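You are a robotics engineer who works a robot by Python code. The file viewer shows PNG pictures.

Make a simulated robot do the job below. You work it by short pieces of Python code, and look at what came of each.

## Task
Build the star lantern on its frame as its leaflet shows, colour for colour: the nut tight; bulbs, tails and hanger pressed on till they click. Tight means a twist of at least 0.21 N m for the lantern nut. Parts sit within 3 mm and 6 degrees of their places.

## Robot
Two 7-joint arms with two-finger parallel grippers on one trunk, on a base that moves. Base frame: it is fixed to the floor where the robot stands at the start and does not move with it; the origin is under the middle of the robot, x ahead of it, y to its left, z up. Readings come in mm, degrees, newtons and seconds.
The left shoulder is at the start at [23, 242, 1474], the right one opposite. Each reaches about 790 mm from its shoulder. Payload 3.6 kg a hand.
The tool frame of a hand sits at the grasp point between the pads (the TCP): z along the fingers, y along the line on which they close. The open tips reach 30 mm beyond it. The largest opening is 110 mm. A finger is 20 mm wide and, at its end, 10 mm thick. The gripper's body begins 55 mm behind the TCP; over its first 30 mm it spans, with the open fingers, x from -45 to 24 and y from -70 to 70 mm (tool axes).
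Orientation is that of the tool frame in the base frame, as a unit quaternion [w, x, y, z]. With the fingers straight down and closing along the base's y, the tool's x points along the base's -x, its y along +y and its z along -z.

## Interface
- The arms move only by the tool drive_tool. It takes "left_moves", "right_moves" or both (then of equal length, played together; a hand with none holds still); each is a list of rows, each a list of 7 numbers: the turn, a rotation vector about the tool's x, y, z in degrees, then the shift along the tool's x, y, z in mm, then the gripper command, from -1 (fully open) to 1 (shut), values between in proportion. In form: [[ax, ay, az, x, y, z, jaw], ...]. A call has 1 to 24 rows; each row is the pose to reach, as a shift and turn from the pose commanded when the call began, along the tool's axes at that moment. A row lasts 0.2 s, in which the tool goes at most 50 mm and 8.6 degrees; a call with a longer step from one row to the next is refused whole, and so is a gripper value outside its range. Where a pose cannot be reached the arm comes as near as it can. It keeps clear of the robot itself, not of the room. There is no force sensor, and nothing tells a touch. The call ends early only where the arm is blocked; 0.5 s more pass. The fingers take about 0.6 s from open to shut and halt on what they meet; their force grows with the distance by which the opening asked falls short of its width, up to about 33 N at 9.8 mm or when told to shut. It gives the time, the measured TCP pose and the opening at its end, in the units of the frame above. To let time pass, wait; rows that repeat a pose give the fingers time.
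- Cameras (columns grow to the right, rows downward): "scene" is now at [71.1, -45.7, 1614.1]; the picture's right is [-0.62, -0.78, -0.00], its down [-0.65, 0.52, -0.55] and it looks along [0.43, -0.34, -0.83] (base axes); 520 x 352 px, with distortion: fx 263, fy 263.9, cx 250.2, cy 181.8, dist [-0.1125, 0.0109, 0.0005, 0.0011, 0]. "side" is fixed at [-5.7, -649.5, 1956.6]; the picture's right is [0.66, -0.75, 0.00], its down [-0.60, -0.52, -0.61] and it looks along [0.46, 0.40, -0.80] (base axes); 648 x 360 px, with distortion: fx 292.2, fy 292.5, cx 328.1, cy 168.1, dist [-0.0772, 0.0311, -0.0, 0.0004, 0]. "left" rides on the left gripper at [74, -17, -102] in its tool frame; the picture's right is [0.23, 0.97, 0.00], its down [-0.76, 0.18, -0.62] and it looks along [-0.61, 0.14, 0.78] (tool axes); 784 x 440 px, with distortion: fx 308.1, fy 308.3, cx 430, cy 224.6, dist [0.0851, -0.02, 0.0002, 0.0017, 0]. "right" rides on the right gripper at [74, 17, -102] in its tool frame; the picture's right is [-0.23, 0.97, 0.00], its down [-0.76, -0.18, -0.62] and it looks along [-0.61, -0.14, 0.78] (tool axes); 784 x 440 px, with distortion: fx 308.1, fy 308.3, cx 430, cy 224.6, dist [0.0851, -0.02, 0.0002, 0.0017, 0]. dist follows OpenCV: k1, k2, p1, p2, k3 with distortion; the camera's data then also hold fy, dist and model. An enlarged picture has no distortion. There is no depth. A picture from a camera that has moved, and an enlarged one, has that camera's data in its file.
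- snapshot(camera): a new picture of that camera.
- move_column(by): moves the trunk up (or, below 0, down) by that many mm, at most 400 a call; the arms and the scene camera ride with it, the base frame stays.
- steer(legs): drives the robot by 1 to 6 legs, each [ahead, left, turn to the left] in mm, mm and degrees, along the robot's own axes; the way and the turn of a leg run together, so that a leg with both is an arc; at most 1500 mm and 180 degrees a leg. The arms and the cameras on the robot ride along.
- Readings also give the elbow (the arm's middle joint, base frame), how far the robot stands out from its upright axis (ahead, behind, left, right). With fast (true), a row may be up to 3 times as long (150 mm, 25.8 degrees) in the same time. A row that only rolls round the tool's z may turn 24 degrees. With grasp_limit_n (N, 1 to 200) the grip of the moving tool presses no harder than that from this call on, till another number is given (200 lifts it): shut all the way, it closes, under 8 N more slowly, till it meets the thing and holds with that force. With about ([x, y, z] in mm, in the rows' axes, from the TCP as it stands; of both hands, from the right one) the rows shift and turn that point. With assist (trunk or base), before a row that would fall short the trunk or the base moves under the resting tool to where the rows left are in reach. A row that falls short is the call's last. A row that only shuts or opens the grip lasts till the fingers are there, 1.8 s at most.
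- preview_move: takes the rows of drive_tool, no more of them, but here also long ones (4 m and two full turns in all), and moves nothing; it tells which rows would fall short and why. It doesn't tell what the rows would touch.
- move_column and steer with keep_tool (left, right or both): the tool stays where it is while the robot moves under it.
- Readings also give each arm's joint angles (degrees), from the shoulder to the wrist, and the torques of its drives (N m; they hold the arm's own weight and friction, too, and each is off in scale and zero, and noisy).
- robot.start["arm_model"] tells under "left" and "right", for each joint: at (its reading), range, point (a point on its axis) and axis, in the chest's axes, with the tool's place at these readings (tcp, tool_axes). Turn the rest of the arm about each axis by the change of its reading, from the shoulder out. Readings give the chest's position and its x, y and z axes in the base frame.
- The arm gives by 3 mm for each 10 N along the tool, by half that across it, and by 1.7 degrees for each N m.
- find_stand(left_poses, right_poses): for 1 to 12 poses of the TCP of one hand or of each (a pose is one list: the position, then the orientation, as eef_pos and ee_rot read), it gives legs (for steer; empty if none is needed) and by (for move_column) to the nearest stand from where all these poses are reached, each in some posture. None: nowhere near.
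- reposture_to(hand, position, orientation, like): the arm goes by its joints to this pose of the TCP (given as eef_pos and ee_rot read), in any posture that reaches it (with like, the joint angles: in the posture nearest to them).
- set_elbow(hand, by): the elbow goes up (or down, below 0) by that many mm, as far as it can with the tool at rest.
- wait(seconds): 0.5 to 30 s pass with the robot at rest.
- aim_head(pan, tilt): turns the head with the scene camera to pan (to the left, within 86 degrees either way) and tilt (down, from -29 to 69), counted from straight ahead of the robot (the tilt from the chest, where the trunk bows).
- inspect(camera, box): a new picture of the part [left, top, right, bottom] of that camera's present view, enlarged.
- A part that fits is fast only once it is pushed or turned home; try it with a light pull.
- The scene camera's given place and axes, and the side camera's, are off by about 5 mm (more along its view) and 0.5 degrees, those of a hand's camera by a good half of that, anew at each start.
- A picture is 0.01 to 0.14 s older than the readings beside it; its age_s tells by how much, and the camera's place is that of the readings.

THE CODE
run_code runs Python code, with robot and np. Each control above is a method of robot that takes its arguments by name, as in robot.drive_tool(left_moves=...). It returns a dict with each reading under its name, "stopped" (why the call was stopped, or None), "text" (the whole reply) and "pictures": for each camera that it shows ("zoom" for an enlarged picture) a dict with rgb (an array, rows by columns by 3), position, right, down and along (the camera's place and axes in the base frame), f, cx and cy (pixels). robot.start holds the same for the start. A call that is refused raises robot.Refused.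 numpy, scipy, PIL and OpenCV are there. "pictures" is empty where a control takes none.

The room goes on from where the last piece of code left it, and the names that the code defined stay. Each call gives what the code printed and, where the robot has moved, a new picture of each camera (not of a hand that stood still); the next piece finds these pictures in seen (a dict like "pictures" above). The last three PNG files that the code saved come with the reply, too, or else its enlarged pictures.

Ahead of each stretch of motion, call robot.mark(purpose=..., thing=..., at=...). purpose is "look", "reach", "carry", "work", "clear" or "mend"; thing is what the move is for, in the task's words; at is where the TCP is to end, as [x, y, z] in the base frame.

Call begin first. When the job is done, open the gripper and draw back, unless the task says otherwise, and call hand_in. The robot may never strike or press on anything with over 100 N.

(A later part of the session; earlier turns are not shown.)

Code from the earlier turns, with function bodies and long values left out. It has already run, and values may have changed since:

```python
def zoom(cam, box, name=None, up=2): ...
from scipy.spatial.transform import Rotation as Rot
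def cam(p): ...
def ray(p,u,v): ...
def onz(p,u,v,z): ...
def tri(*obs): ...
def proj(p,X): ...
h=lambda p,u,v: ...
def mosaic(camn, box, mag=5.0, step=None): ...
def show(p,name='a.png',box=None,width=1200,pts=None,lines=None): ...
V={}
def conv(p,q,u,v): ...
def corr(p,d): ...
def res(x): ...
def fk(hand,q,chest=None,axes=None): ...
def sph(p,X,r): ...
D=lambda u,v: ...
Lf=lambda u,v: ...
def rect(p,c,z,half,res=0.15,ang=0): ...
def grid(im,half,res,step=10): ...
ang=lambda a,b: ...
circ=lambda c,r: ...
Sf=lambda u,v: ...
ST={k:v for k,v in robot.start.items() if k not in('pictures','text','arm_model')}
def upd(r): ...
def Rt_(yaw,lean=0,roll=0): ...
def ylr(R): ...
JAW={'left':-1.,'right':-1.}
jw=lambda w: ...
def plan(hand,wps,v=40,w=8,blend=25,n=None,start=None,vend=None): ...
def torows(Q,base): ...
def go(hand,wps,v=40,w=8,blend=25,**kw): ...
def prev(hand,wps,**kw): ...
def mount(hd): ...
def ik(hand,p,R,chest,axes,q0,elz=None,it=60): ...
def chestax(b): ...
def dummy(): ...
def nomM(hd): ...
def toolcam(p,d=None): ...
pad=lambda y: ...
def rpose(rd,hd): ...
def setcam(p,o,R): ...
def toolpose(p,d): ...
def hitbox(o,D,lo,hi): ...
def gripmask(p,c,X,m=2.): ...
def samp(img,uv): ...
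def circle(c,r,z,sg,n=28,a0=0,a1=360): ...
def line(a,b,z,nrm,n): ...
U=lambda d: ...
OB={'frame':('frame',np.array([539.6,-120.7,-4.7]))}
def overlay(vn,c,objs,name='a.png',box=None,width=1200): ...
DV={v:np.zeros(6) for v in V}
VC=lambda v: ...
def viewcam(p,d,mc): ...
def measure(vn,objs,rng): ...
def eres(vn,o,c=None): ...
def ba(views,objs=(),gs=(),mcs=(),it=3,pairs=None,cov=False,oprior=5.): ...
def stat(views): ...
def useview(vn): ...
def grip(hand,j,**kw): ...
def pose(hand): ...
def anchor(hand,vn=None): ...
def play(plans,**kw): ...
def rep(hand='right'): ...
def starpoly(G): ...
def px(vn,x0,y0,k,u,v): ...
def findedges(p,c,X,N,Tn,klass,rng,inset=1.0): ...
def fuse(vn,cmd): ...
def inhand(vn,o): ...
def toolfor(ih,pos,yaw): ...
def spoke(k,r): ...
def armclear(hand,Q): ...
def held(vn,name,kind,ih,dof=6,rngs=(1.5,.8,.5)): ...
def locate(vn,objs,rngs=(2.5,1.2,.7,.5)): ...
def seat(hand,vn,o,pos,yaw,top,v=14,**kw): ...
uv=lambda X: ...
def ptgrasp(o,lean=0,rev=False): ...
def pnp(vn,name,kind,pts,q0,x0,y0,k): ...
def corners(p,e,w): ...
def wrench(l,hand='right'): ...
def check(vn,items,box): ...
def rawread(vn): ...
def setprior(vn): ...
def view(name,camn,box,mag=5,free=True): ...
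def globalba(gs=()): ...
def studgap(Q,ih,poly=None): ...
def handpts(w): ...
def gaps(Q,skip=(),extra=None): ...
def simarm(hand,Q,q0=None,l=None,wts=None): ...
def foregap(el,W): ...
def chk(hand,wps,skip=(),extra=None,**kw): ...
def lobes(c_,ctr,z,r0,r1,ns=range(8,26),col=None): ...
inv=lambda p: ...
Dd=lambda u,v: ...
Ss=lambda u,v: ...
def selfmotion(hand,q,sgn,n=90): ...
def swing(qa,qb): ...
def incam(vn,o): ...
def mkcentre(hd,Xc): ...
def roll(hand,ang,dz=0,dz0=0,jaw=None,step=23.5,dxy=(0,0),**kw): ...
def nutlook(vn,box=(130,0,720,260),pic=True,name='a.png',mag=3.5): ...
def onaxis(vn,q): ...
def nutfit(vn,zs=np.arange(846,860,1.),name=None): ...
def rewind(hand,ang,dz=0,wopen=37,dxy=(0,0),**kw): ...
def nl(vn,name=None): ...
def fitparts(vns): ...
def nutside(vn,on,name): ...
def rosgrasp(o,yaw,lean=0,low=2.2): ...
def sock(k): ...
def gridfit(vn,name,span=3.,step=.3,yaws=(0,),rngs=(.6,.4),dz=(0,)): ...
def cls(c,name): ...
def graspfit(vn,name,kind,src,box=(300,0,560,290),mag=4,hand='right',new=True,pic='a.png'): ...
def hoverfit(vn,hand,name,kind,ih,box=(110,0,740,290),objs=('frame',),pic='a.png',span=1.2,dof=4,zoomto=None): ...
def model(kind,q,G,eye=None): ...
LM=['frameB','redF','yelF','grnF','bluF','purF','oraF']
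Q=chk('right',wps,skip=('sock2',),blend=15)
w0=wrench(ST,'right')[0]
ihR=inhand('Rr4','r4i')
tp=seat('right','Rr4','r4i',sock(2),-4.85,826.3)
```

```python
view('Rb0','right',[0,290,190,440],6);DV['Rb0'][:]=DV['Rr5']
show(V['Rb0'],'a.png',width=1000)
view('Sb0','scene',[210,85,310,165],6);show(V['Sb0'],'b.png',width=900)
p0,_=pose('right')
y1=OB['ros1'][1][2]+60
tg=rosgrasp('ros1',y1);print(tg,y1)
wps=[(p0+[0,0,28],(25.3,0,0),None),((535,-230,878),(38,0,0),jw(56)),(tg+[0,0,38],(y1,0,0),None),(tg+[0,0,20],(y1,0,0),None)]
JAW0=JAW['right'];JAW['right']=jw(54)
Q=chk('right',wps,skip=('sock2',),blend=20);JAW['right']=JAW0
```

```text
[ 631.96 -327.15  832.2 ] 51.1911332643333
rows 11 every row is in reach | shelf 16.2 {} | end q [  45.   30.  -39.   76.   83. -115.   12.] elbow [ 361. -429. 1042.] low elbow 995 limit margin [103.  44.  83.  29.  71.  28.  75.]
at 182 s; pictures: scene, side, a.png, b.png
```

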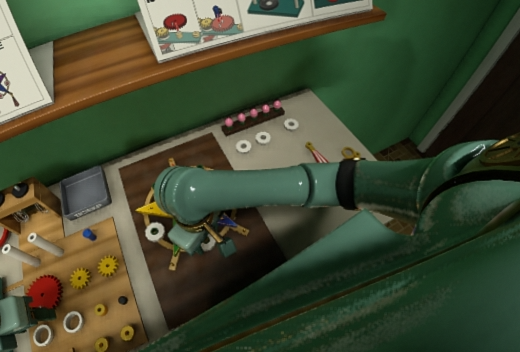

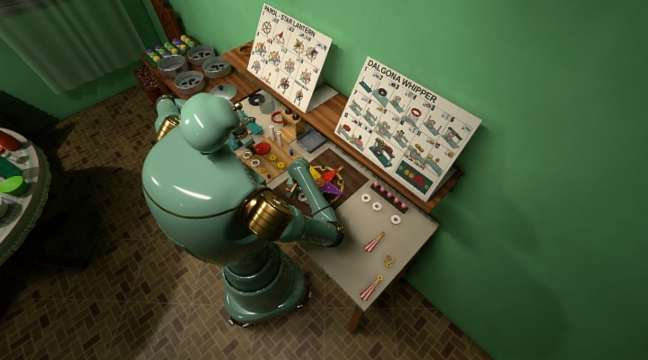

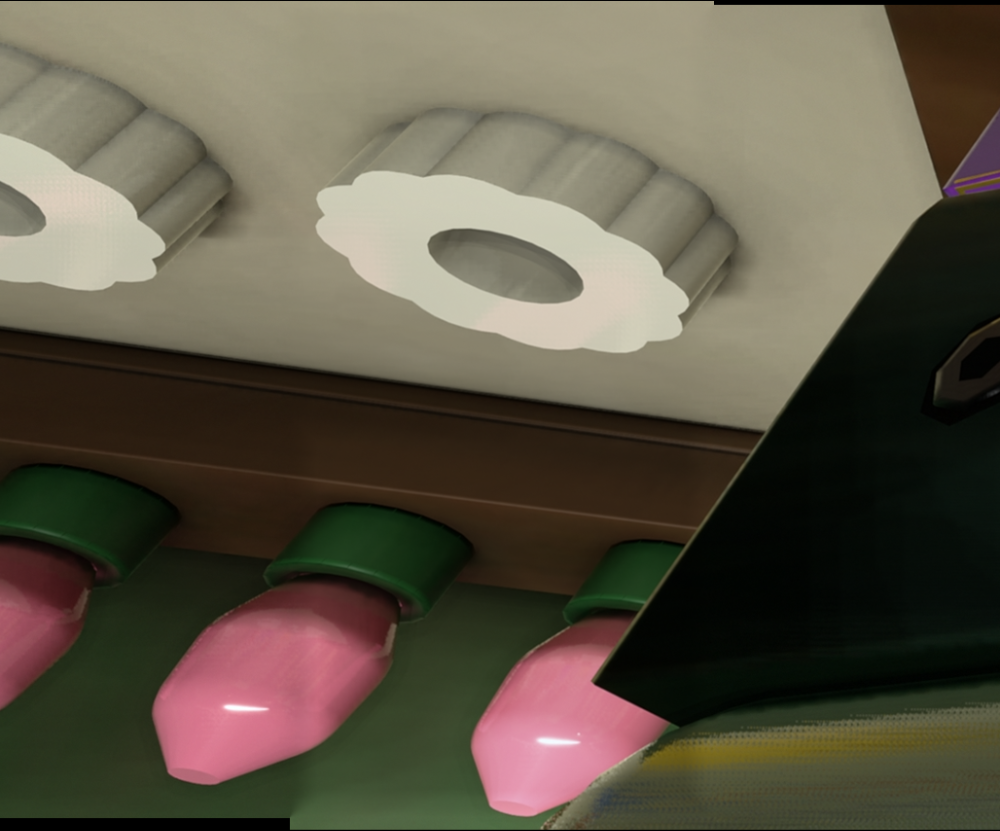

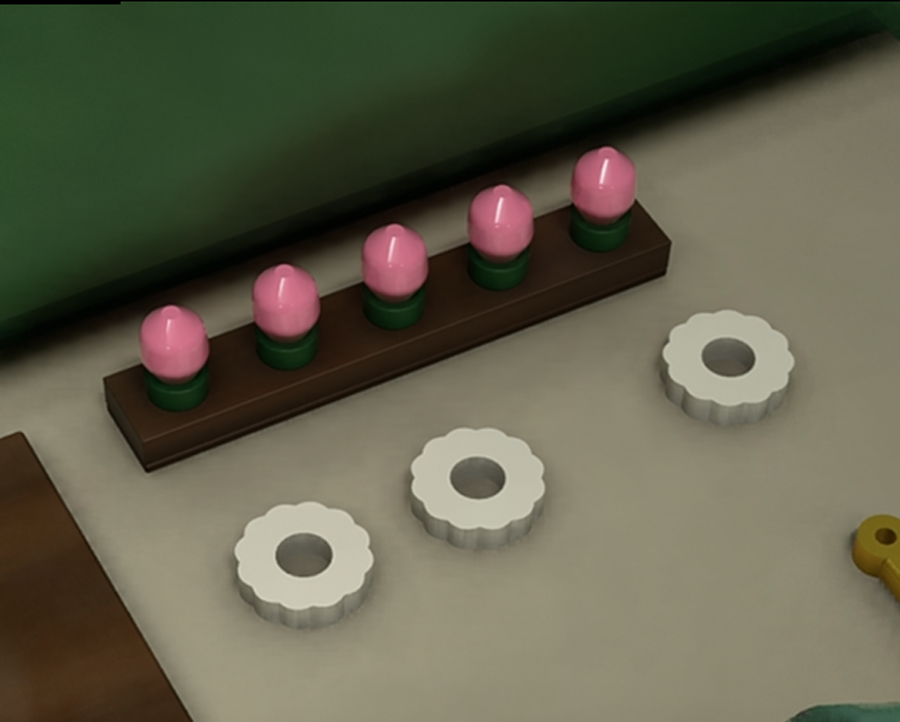

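```python
robot.mark(purpose='clear',thing='white rosette',at=[float(x) for x in p0+[0,0,28]])
grip('right',jw(54))
robot.mark(purpose='reach',thing='white rosette',at=[float(x) for x in tg])
play({'right':Q});rep('right')
def roshover(vn,src,name):
    view(vn,'right',[250,0,650,290],3.5)
    OB[name]=('ros',OB[src][1][:3].copy())
    q=gridfit(vn,name,5,.3,yaws=(-6,-3,0,3,6));print(q,'was',OB[src][1]);stat([vn])
    overlay(vn,VC(vn),[name],'a.png',width=600)
roshover('Rr6','ros1','ros1b')
```

```text
right t 186.0 pos [ 631.5 -326.1  851.2] ylr [51.03 -0.15 -0.05] dev [-0.46  1.05 -1.  ] w 55.1 q [44.9, 29.9, -40.2, 76.0, 82.8, -114.9, 12.2] tq [15.06, 3.69, 5.35, 4.09, -0.05, 0.08, 0.02] elb [361.9, -428.9, 1044.7] chest z 1247.4
[ 631.89 -326.21   -8.68] was [ 631.96 -327.15   -8.81]
Rr6 [0. 0. 0. 0. 0. 0.] {'ros1b': (93, 0.05)}
at 186 s; pictures: scene, right, side, a.png
```

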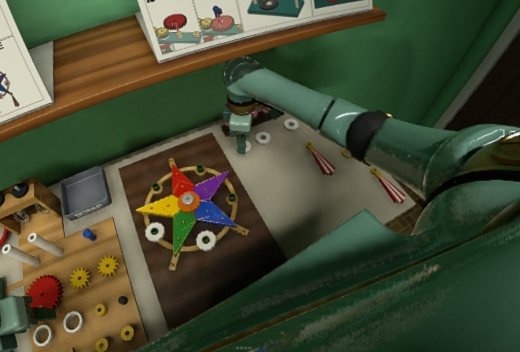

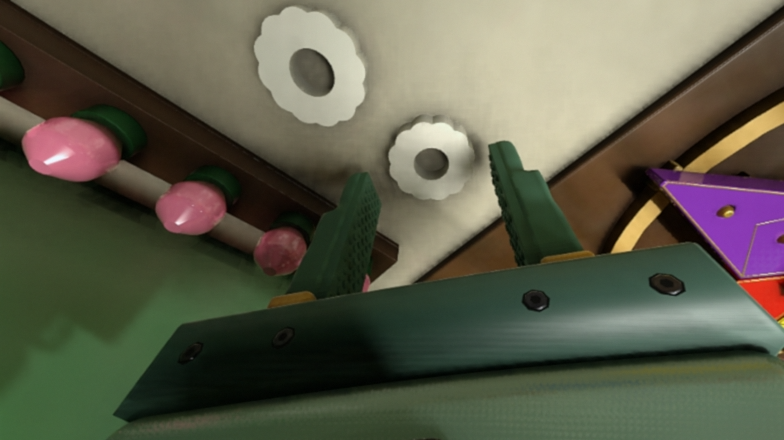

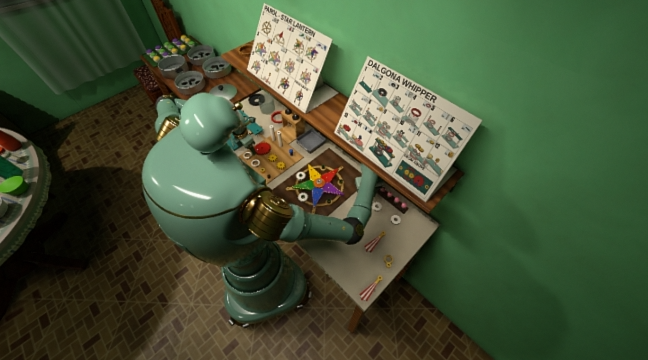

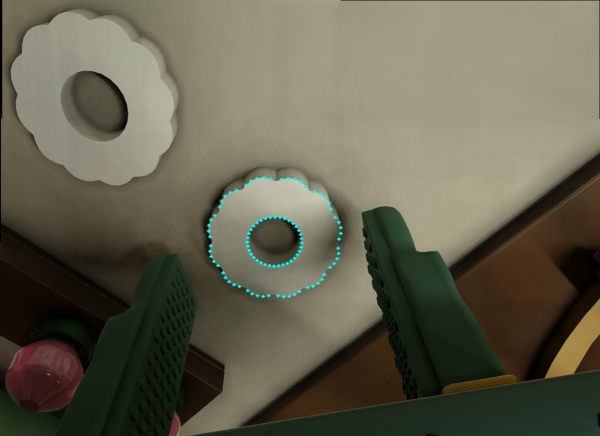

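```python
view('Rb1','right',[0,0,400,300],4)
anchor('right','Rr6')
y1=OB['ros1b'][1][2]+60
tg=rosgrasp('ros1b',y1)
go('right',[(tg,(y1,0,0),None)],v=20)
grip('right',1,grasp_limit_n=14);rep('right')
ihR=graspfit('Rr7','r1g','ros','ros1b')
view('Rb2','right',[0,30,400,330],4)
show(V['Rb1'],'b.png',width=1000);show(V['Rb2'],'c.png',width=1000)
anchor('right','Rr7')
tp,e=toolfor(ihR,np.r_[sock(0),843.5],-4.85);print(tp,e)
p0,_=pose('right')
for dy in (0,-30):
    tp,e=toolfor(ihR,np.r_[sock(0),843.5],-4.85+dy)
    wps=[(p0+[0,0,42],(y1,0,0),None),(tp+[0,0,12],e,None),(tp,e,None)]
    Q=chk('right',wps,skip=('sock0',),blend=15)
```

```text
right t 187.9 pos [ 633.1 -328.2  832.7] ylr [51.59  0.41  0.06] dev [ 1.21 -1.99  0.5 ] w 42.9 q [43.8, 29.1, -40.3, 73.5, 79.9, -110.7, 8.2] tq [14.74, 3.95, 5.42, 3.63, 0.03, 0.04, 0.01] elb [359.7, -427.6, 1038.6] chest z 1247.5
held at [ 631.8 -327.8   -8.7] was [ 631.89 -326.21   -8.68] in hand [ 0.4   0.13 22.79]
Rr7 [0. 0. 0. 0. 0. 0.] {'r1g': (82, 0.03)}
[628.78 -68.42 866.29] [55.41  0.37  0.03]
rows 10 every row is in reach | shelf 14.0 {} | end q [  55.   -1.  -53.   62.   76. -116.   29.] elbow [ 413. -264. 1054.] low elbow 1042 limit margin [111.  22.  94.  60.  77.  41. 141.]
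rows 10 every row is in reach | shelf 14.0 {} | end q [  54.   -1.  -52.   62.   75. -117.   59.] elbow [ 412. -262. 1052.] low elbow 1041 limit margin [111.  22.  95.  60.  77.  41. 112.]
at 188 s; pictures: scene, right, side, a.png, b.png, c.png
```

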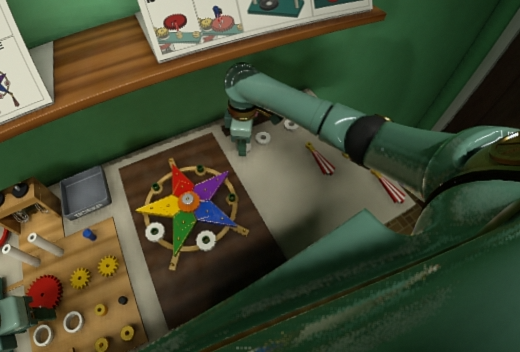

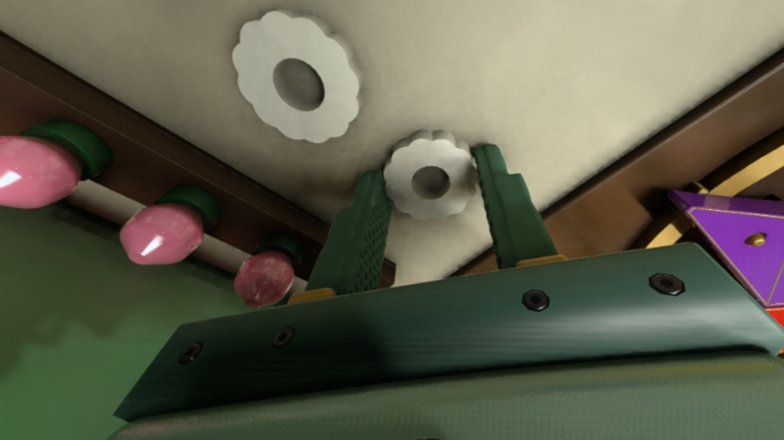

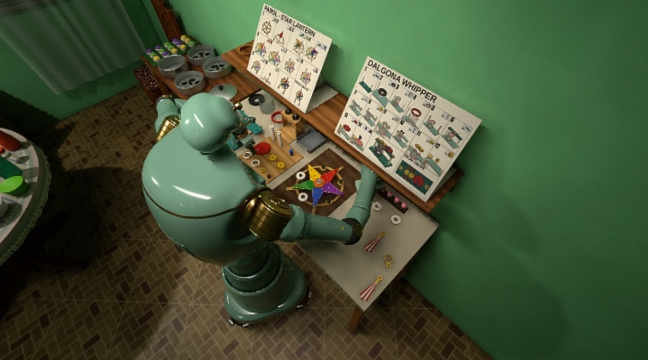

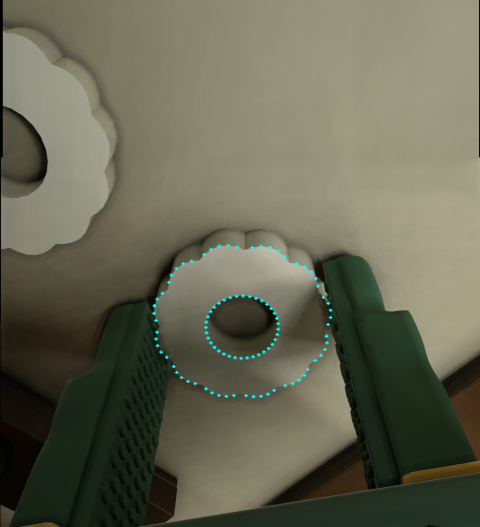

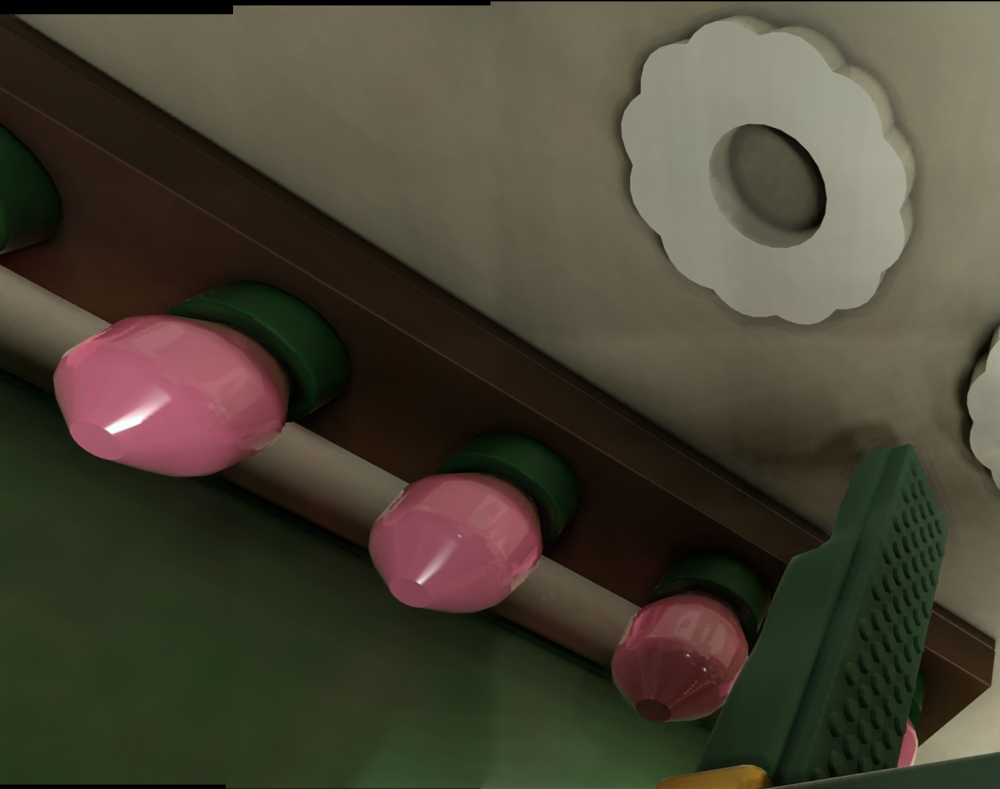

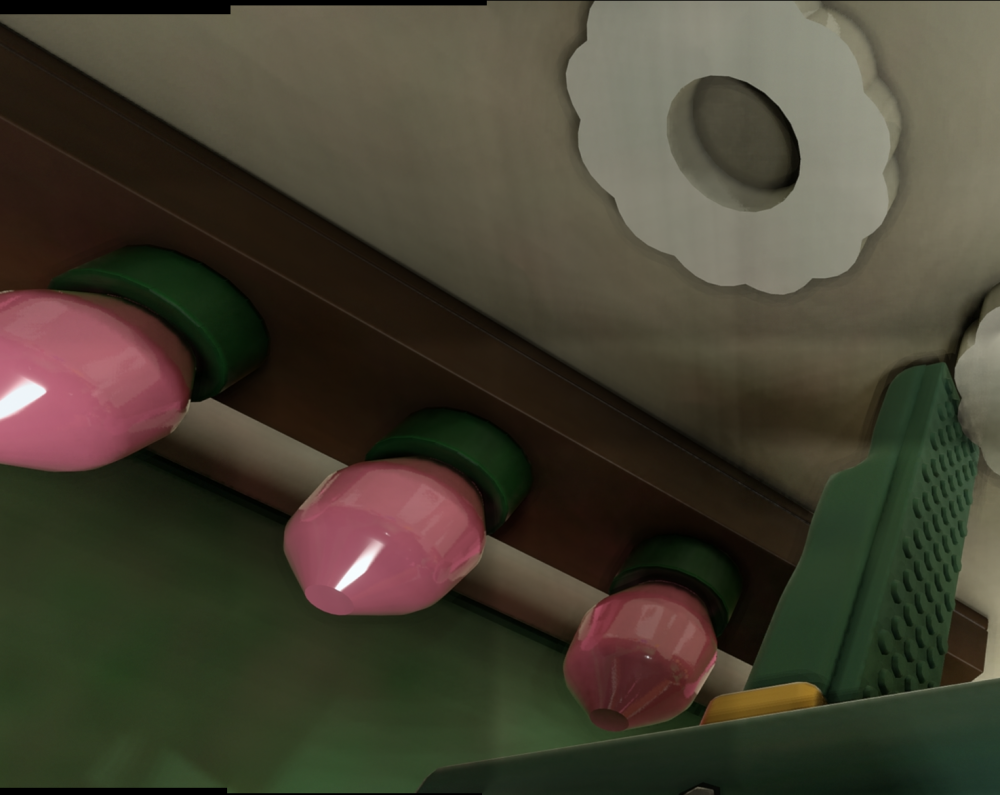

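```python
tp,e=toolfor(ihR,np.r_[sock(0),843.0],-4.85)
wps=[(p0+[0,0,42],(y1,0,0),None),(tp+[0,0,12],e,None),(tp,e,None)]
robot.mark(purpose='carry',thing='white rosette onto socket',at=[float(x) for x in tp-[0,0,17]])
go('right',wps,blend=15);rep('right')
q=hoverfit('Rr8','right','r1h','ros',ihR,objs=LM);print(sock(0))
```

```text
right t 190.4 pos [630.4 -68.2 865.5] ylr [55.28  0.62  0.19] dev [ 1.62  0.22 -0.29] w 42.8 q [54.5, -1.0, -52.9, 61.2, 75.5, -116.1, 28.7] tq [16.64, -3.31, 4.46, 3.86, 0.0, 0.11, -0.01] elb [414.6, -262.9, 1053.9] chest z 1247.4
Rr8 [-1.02 -0.2   0.24 -0.08  0.02  0.03] {'frameB': (80, 0.06), 'redF': (95, 0.04), 'yelF': (115, 0.14)}
by grasp [629.99 -67.98  -4.95 843.05]
fit [629.9  -68.08  -5.04 843.33] in hand [ 0.52  0.15 22.51] 86 0.02
[628.53 -68.55]
at 190 s; pictures: scene, right, side, a.png
```

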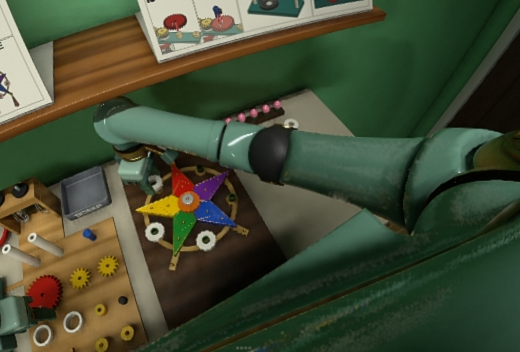

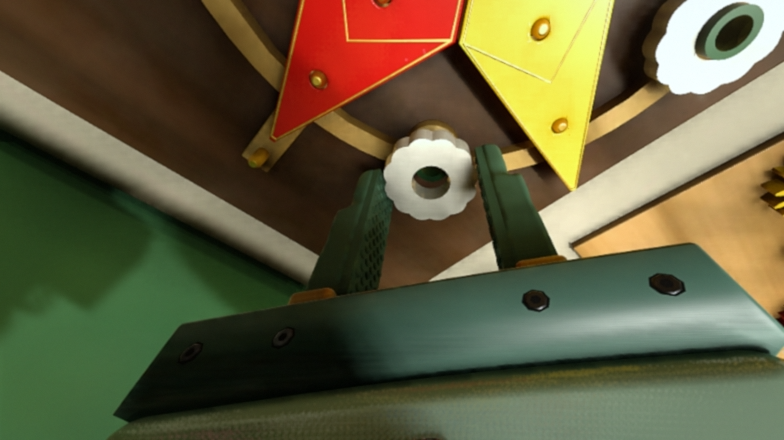

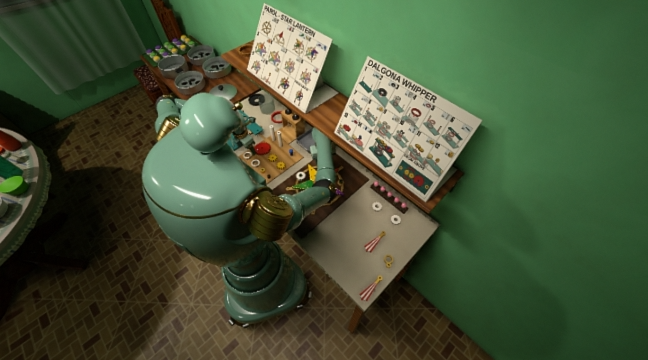

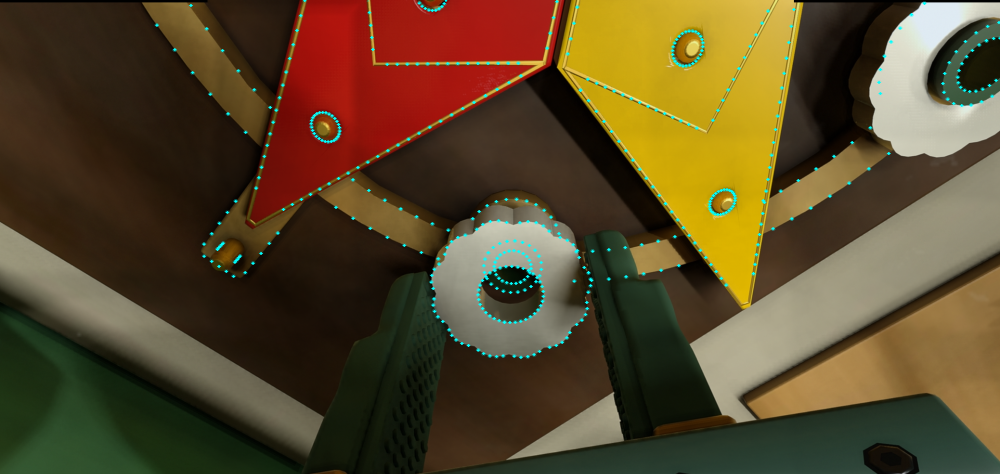

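```python
ihR=inhand('Rr8','r1h')
w0=wrench(ST,'right')[0]
tp=seat('right','Rr8','r1h',sock(0),-4.85,836.5)
print(w0,wrench(ST,'right')[0])
q=hoverfit('Rr9','right','r1i','ros',ihR,objs=LM,pic=None);print(sock(0));dummy()
```

```text
shift [-1.38 -0.47 -6.83] dyaw 0.19
right t 191.2 pos [628.6 -69.1 859.4] ylr [55.28  0.57  0.35] dev [-0.28 -0.71  0.39] w 42.8 q [53.9, -1.0, -53.2, 60.7, 74.6, -114.7, 27.9] tq [16.32, -3.61, 4.45, 4.23, 0.02, 0.05, 0.02] elb [406.5, -263.1, 1050.7] chest z 1247.4
[ 0.03 -0.17 -0.01] [-0.01 -0.05  0.02]
Rr9 [ 0.34  0.51 -0.45 -0.05  0.01 -0.02] {'frameB': (93, 0.08), 'redF': (104, 0.04), 'yelF': (115, 0.13)}
by grasp [628.18 -68.49  -5.04 836.22]
fit [628.68 -68.03  -4.96 835.23] in hand [-0.13 -0.02 23.5 ] 86 0.06
[628.53 -68.55]
at 191 s; pictures: scene, right, side, z.png
```

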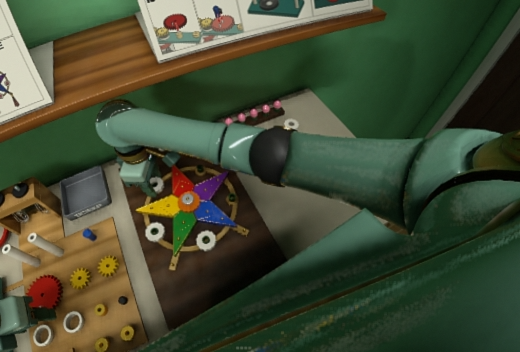

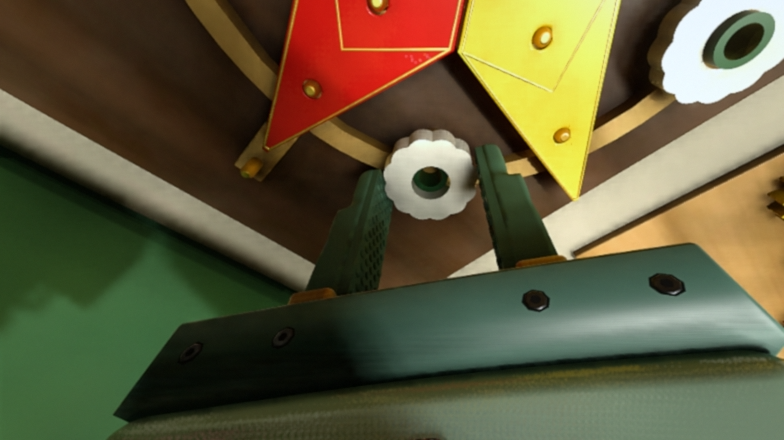

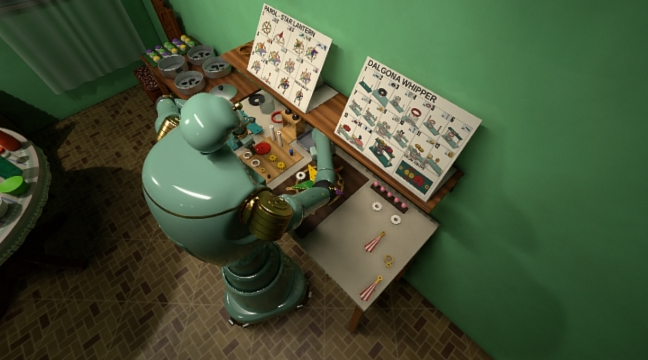

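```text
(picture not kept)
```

```python
def bygrasp(vn,name,kind,ih):
    t,R=toolpose(V[vn],DV[vn]);p=t+R@ih[0];e=Rot.from_matrix(R@ih[1]).as_euler('ZYX',degrees=True)
    OB[name]=(kind,np.array([p[0],p[1],e[0],p[2]]));return OB[name][1]
bygrasp('Rr9','r1i','ros',ihR)
tp=seat('right','Rr9','r1i',sock(0),-4.85,826.3)
print(wrench(ST,'right')[0])
q=hoverfit('Rr10','right','r1j','ros',ihR,objs=LM);print(sock(0))
p0,_=pose('right')
y1=OB['ros2'][1][2]+30
tg=rosgrasp('ros2',y1);print(tg,y1)
wps=[(p0+[0,0,26],(55.3,0,0),None),(tg+[0,20,40],(y1,0,0),jw(56)),(tg+[0,0,20],(y1,0,0),None)]
JAW0=JAW['right'];JAW['right']=jw(54)
Q=chk('right',wps,skip=('sock0',),blend=20);JAW['right']=JAW0
```

```text
shift [ 0.35 -0.06 -9.92] dyaw 0.19
right t 192.3 pos [628.1 -69.  850.4] ylr [55.79  0.52  0.24] dev [-0.81 -0.6   1.59] w 42.8 q [53.7, -1.2, -53.6, 59.1, 73.3, -112.5, 25.7] tq [16.58, -3.56, 3.86, 4.09, -0.03, 0.06, 0.01] elb [410.2, -261.4, 1051.4] chest z 1247.4
[ 0.05 -0.09  0.01]
Rr10 [ 0.39  0.19 -0.06 -0.07 -0.02  0.06] {'frameB': (99, 0.08), 'redF': (106, 0.04), 'yelF': (118, 0.13)}
by grasp [628.65 -68.92  -4.52 827.4 ]
fit [629.11 -68.48  -4.45 826.53] in hand [-0.08  0.01 23.38] 74 0.08
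[628.53 -68.55]
[ 629.33 -391.45  832.2 ] 42.79747053031395
rows 11 every row is in reach | shelf 17.5 {'sock4': 13.5} | end q [  43.   35.  -35.   74.   84. -113.   11.] elbow [ 347. -456. 1050.] low elbow 1039 limit margin [109.  22.  94.  59.  77.  41. 140.]
at 192 s; pictures: scene, right, side, a.png
```

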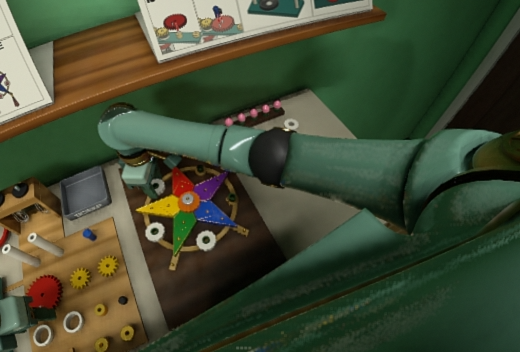

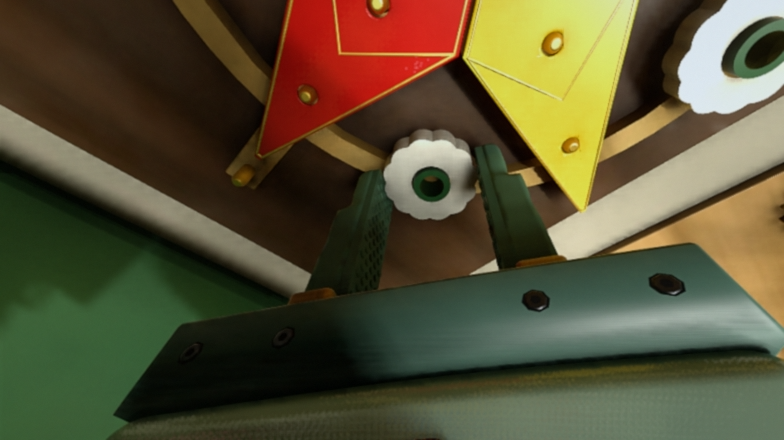

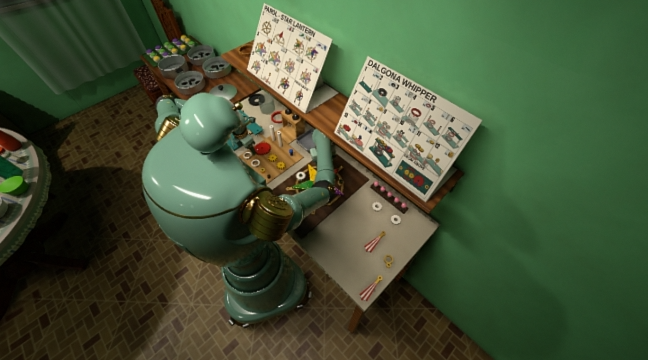

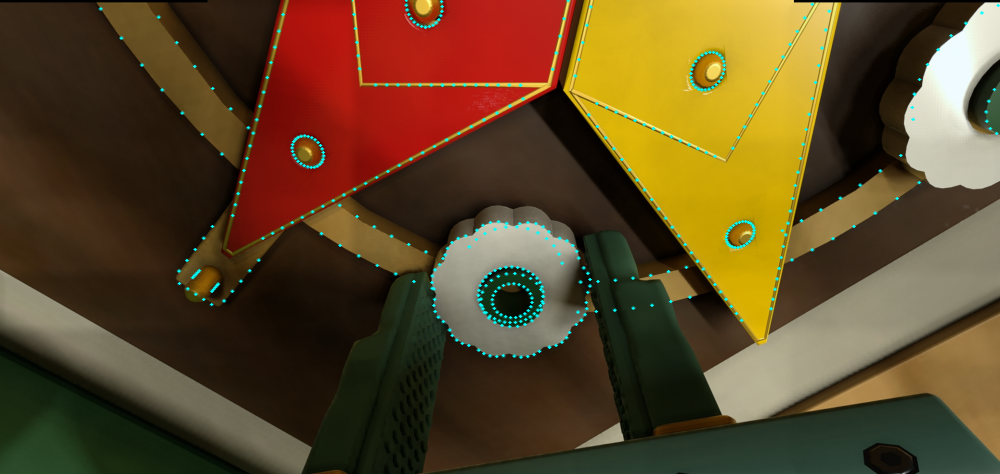

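```python
robot.mark(purpose='clear',thing='white rosette',at=[float(x) for x in p0+[0,0,26]])
grip('right',jw(54))
robot.mark(purpose='reach',thing='white rosette',at=[float(x) for x in tg])
play({'right':Q});rep('right')
roshover('Rr11','ros2','ros2b')
```

```text
right t 195.7 pos [ 628.7 -391.5  852.9] ylr [42.92 -0.08 -0.21] dev [-0.63 -0.05  0.7 ] w 54.8 q [42.7, 34.9, -34.8, 74.4, 83.0, -113.5, 11.8] tq [14.54, 4.58, 5.28, 3.89, -0.07, -0.02, 0.05] elb [348.0, -457.2, 1048.2] chest z 1247.7
[ 629.16 -390.69   12.86] was [ 629.33 -391.45   12.8 ]
Rr11 [0. 0. 0. 0. 0. 0.] {'ros2b': (93, 0.05)}
at 196 s; pictures: scene, right, side, a.png
```

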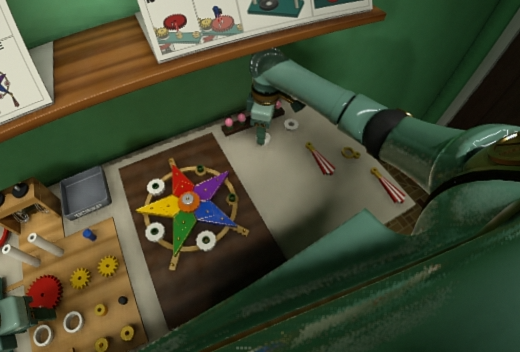

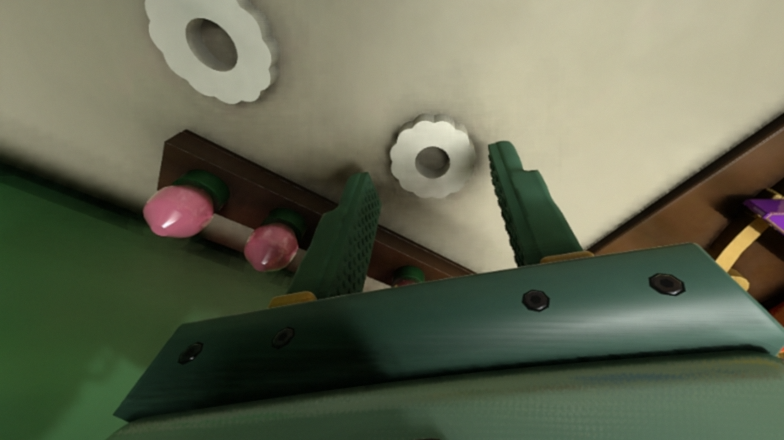

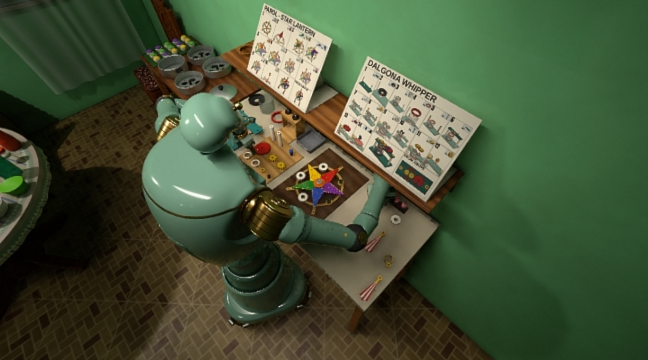

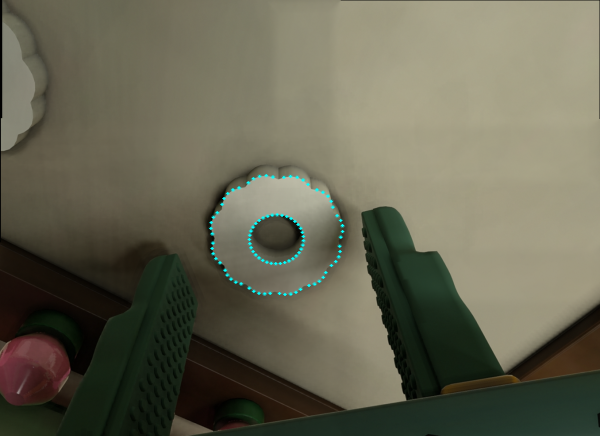

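```python
view('Rb3','right',[100,0,450,300],4)
anchor('right','Rr11')
y1=OB['ros2b'][1][2]+30
tg=rosgrasp('ros2b',y1)
go('right',[(tg,(y1,0,0),None)],v=20)
grip('right',1,grasp_limit_n=14);rep('right')
ihR=graspfit('Rr12','r2g','ros','ros2b')
view('Rb4','right',[80,30,430,330],4)
anchor('right','Rr12')
p0,_=pose('right')
tp,e=toolfor(ihR,np.r_[sock(3),843.0],25.15);print(tp,e)
wps=[(p0+[-8,10,36],(y1,0,0),None),(tp+[0,0,13],e,None),(tp,e,None)]
Q=chk('right',wps,skip=('sock3',),blend=15)
```

```text
right t 198.1 pos [ 628.4 -391.6  832.7] ylr [42.92  0.11 -0.04] dev [-0.76 -0.91  0.5 ] w 42.4 q [41.9, 33.8, -35.0, 71.5, 80.3, -109.5, 8.5] tq [14.72, 5.12, 5.68, 3.15, 0.02, -0.09, 0.02] elb [345.5, -450.5, 1043.3] chest z 1247.7
held at [ 628.9  -391.05   12.84] was [ 629.16 -390.69   12.86] in hand [-0.66  0.08 23.13]
Rr12 [0. 0. 0. 0. 0. 0.] {'r2g': (78, 0.11)}
[ 501.28 -215.91  866.13] [55.24  0.09 -0.03]
rows 9 every row is in reach | shelf 17.7 {} | end q [  35.   32.  -50.  110.   89. -129.   45.] elbow [ 318. -437. 1014.] low elbow 1014 limit margin [101.  55.  97.  33.  72.  34. 125.]
at 198 s; pictures: scene, right, side, a.png
```

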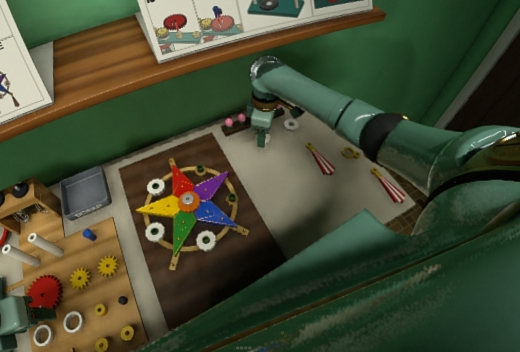

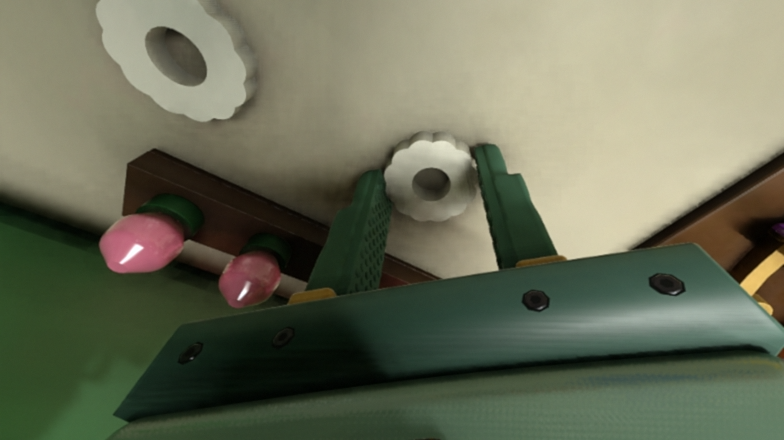

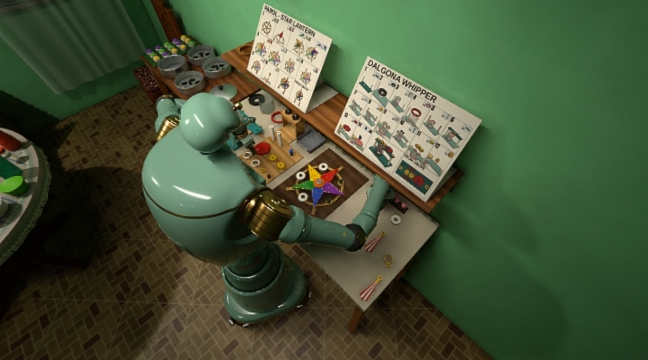

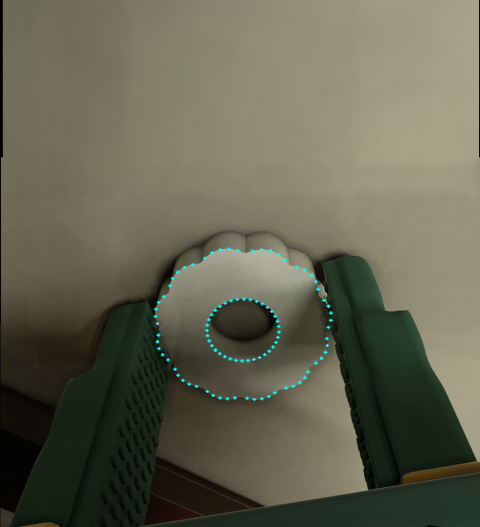

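```python
robot.mark(purpose='carry',thing='white rosette onto socket',at=[float(x) for x in tp-[0,0,17]])
play({'right':Q});rep('right')
q=hoverfit('Rr13','right','r2h','ros',ihR,objs=LM);print(sock(3))
```

```text
right t 200.4 pos [ 502.6 -213.2  867.3] ylr [55.03  0.1  -0.05] dev [1.32 2.71 1.17] w 42.4 q [35.0, 31.4, -50.1, 110.1, 89.7, -129.2, 46.1] tq [10.72, 2.22, 5.73, 4.21, -0.06, 0.11, 0.01] elb [318.8, -433.9, 1014.3] chest z 1247.7
Rr13 [-0.16 -0.38 -0.26  0.01 -0.01  0.01] {'frameB': (115, 0.07), 'bluF': (66, 0.05), 'purF': (55, 0.03)}
by grasp [ 502.62 -213.15   24.91  843.61]
fit [ 502.19 -213.54   24.88  844.71] in hand [-0.09  0.21 22.03] 86 0.02
[ 501.62 -215.3 ]
at 200 s; pictures: scene, right, side, a.png
```

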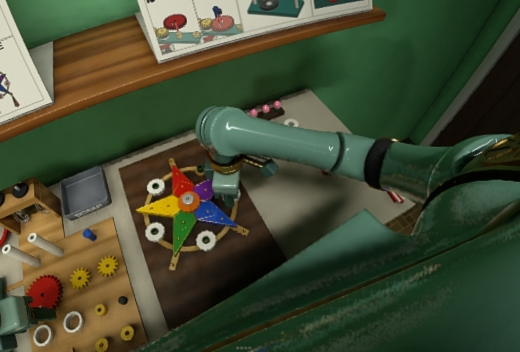

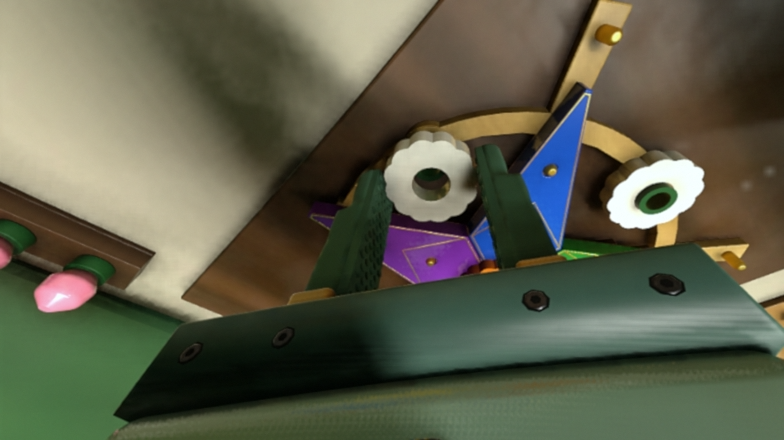

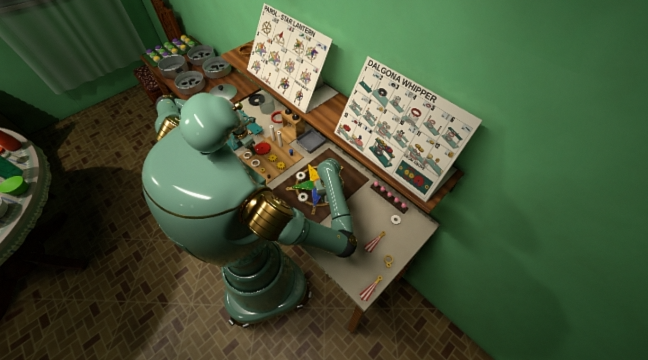

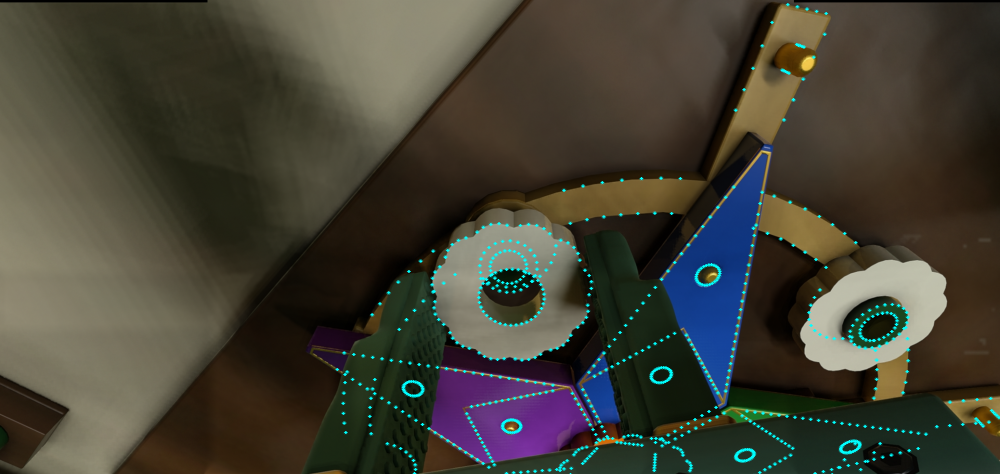

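```python
ihR=inhand('Rr13','r2h')
w0=wrench(ST,'right')[0]
tp=seat('right','Rr13','r2h',sock(3),25.15,836.5)
print(w0,wrench(ST,'right')[0])
q=hoverfit('Rr14','right','r2i','ros',ihR,objs=LM,pic=None);print(sock(3));dummy()
```

```text
shift [-0.58 -1.76 -8.21] dyaw 0.27
right t 201.3 pos [ 502.4 -216.   860.9] ylr [55.54  0.1  -0.05] dev [ 0.68 -0.49  2.37] w 43.0 q [34.2, 31.4, -49.7, 109.5, 88.2, -127.9, 43.9] tq [7.76, 1.8, 3.53, 2.37, 0.25, 0.3, 0.0] elb [315.4, -435.5, 1012.1] chest z 1248.6
[ 0.06 -0.24  0.01] [-0.25 -0.24 -0.  ]
Rr14 [ 0.19 -0.47  0.83 -0.01 -0.07 -0.02] {'frameB': (112, 0.07), 'bluF': (61, 0.05), 'purF': (36, 0.04)}
by grasp [ 502.32 -216.     25.38  839.54]
fit [ 502.79 -215.87   25.38  839.6 ] in hand [-0.47 -0.11 21.98] 86 0.09
[ 501.62 -215.3 ]
at 201 s; pictures: scene, right, side, z.png
```

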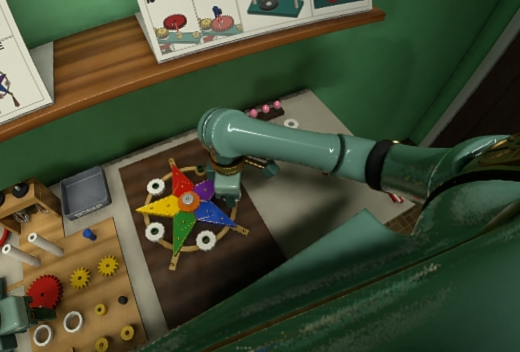

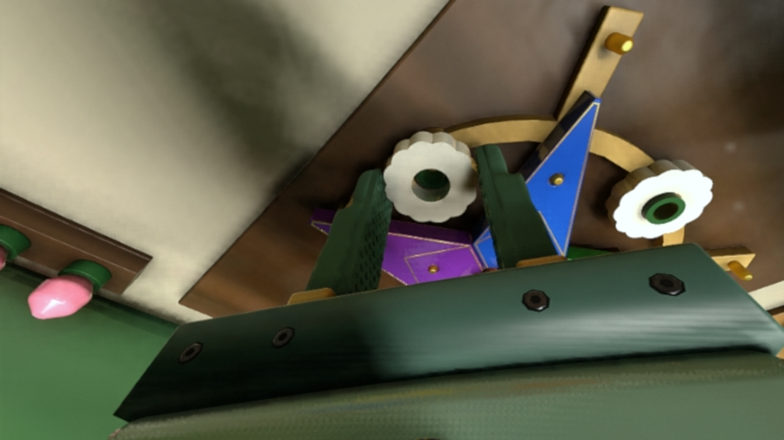

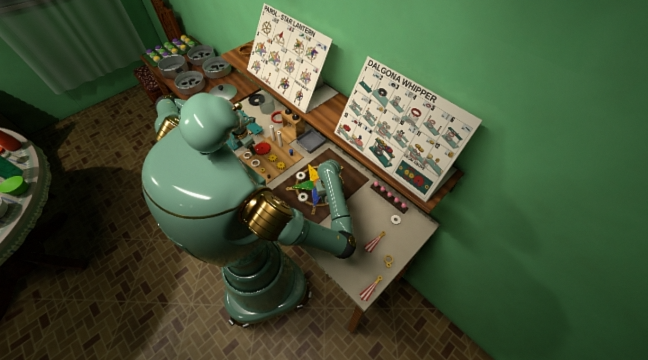

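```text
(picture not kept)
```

```python
print(held('Rr14','r2i6','ros',ihR,dof=6))
c=VC('Rr14');ctr=proj(c,np.r_[sock(3),835])[0]
overlay('Rr14',c,['frameB','r2i6'],'a.png',box=[ctr[0]-230,ctr[1]-210,ctr[0]+230,ctr[1]+210],width=800)
show(V['Rr14'],'b.png',box=[ctr[0]-230,ctr[1]-210,ctr[0]+230,ctr[1]+210],width=800)
```

```text
[ 502.66 -216.04   25.48  839.96    1.03    1.45]
at 201 s; pictures: a.png, b.png
```

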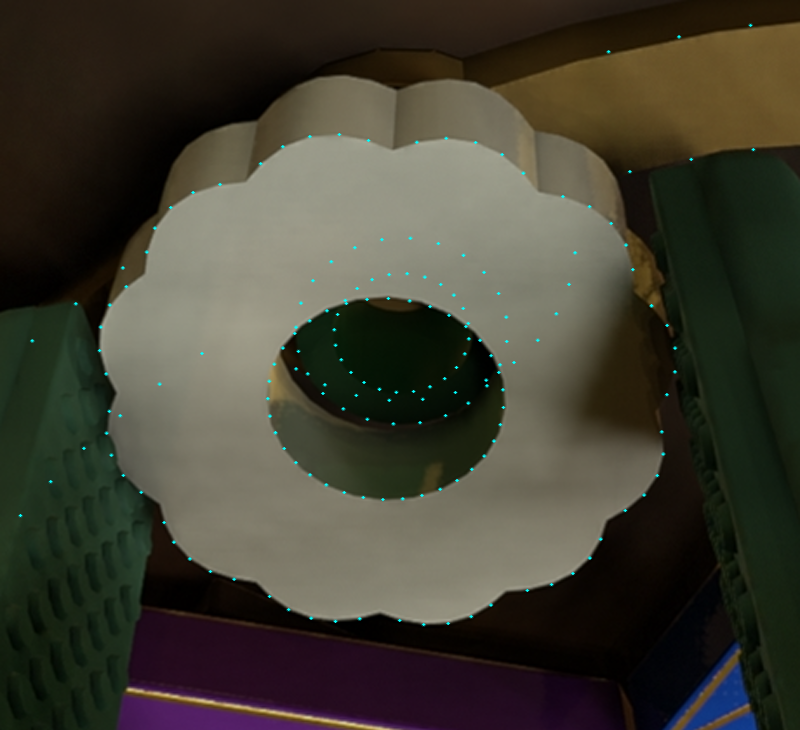

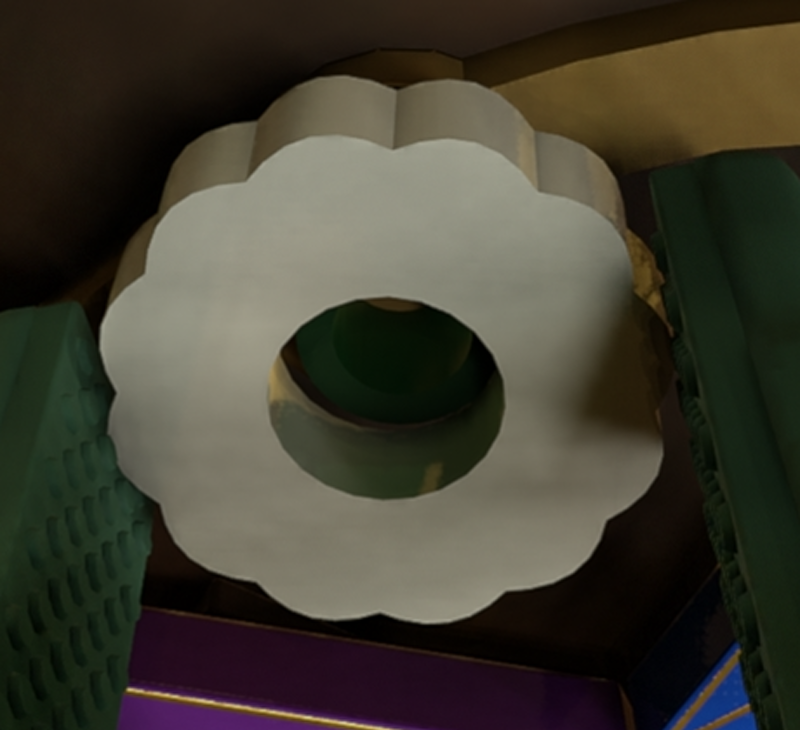

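```python
robot.mark(purpose='mend',thing='white rosette onto socket',at=[501.5,-215.5,858])
anchor('right','Rr14');p0,R0=pose('right');e=ylr(R0)
d=np.r_[sock(3)-OB['r2i6'][1][:2],0]
print(d)
Q=np.array([np.r_[p0+d*.5+[0,0,3.3],e,1],np.r_[p0+d+[0,0,3.3],e,1],np.r_[p0+d+[0,0,1.2],e,1],np.r_[p0+d+[0,0,-0.3],e,1]])
play({'right':Q});rep('right');print(wrench(ST,'right')[0])
q=hoverfit('Rr15','right','r2j','ros',ihR,objs=LM,pic=None);print(sock(3))
c=VC('Rr15');show(V['Rr15'],'b.png',box=[ctr[0]-230,ctr[1]-210,ctr[0]+230,ctr[1]+210],width=600)
```

```text
[-1.04  0.74  0.  ]
right t 202.3 pos [ 499.1 -217.1  859.3] ylr [55.54  0.26 -0.01] dev [-2.24 -1.63 -1.97] w 42.8 q [33.7, 31.6, -49.8, 109.8, 87.5, -127.4, 43.7] tq [9.78, 1.9, 4.55, 3.47, 0.34, -0.13, 0.01] elb [311.8, -435.3, 1013.7] chest z 1249.0
[-0.37  0.57  0.01]
Rr15 [ 0.55  0.72 -0.23 -0.01 -0.03 -0.  ] {'frameB': (111, 0.09), 'bluF': (51, 0.04), 'purF': (33, 0.02)}
by grasp [ 500.63 -215.53   25.44  836.78]
fit [ 501.03 -215.43   25.5   836.99] in hand [-0.41 -0.07 21.83] 84 0.09
[ 501.62 -215.3 ]
at 202 s; pictures: scene, side, b.png
```

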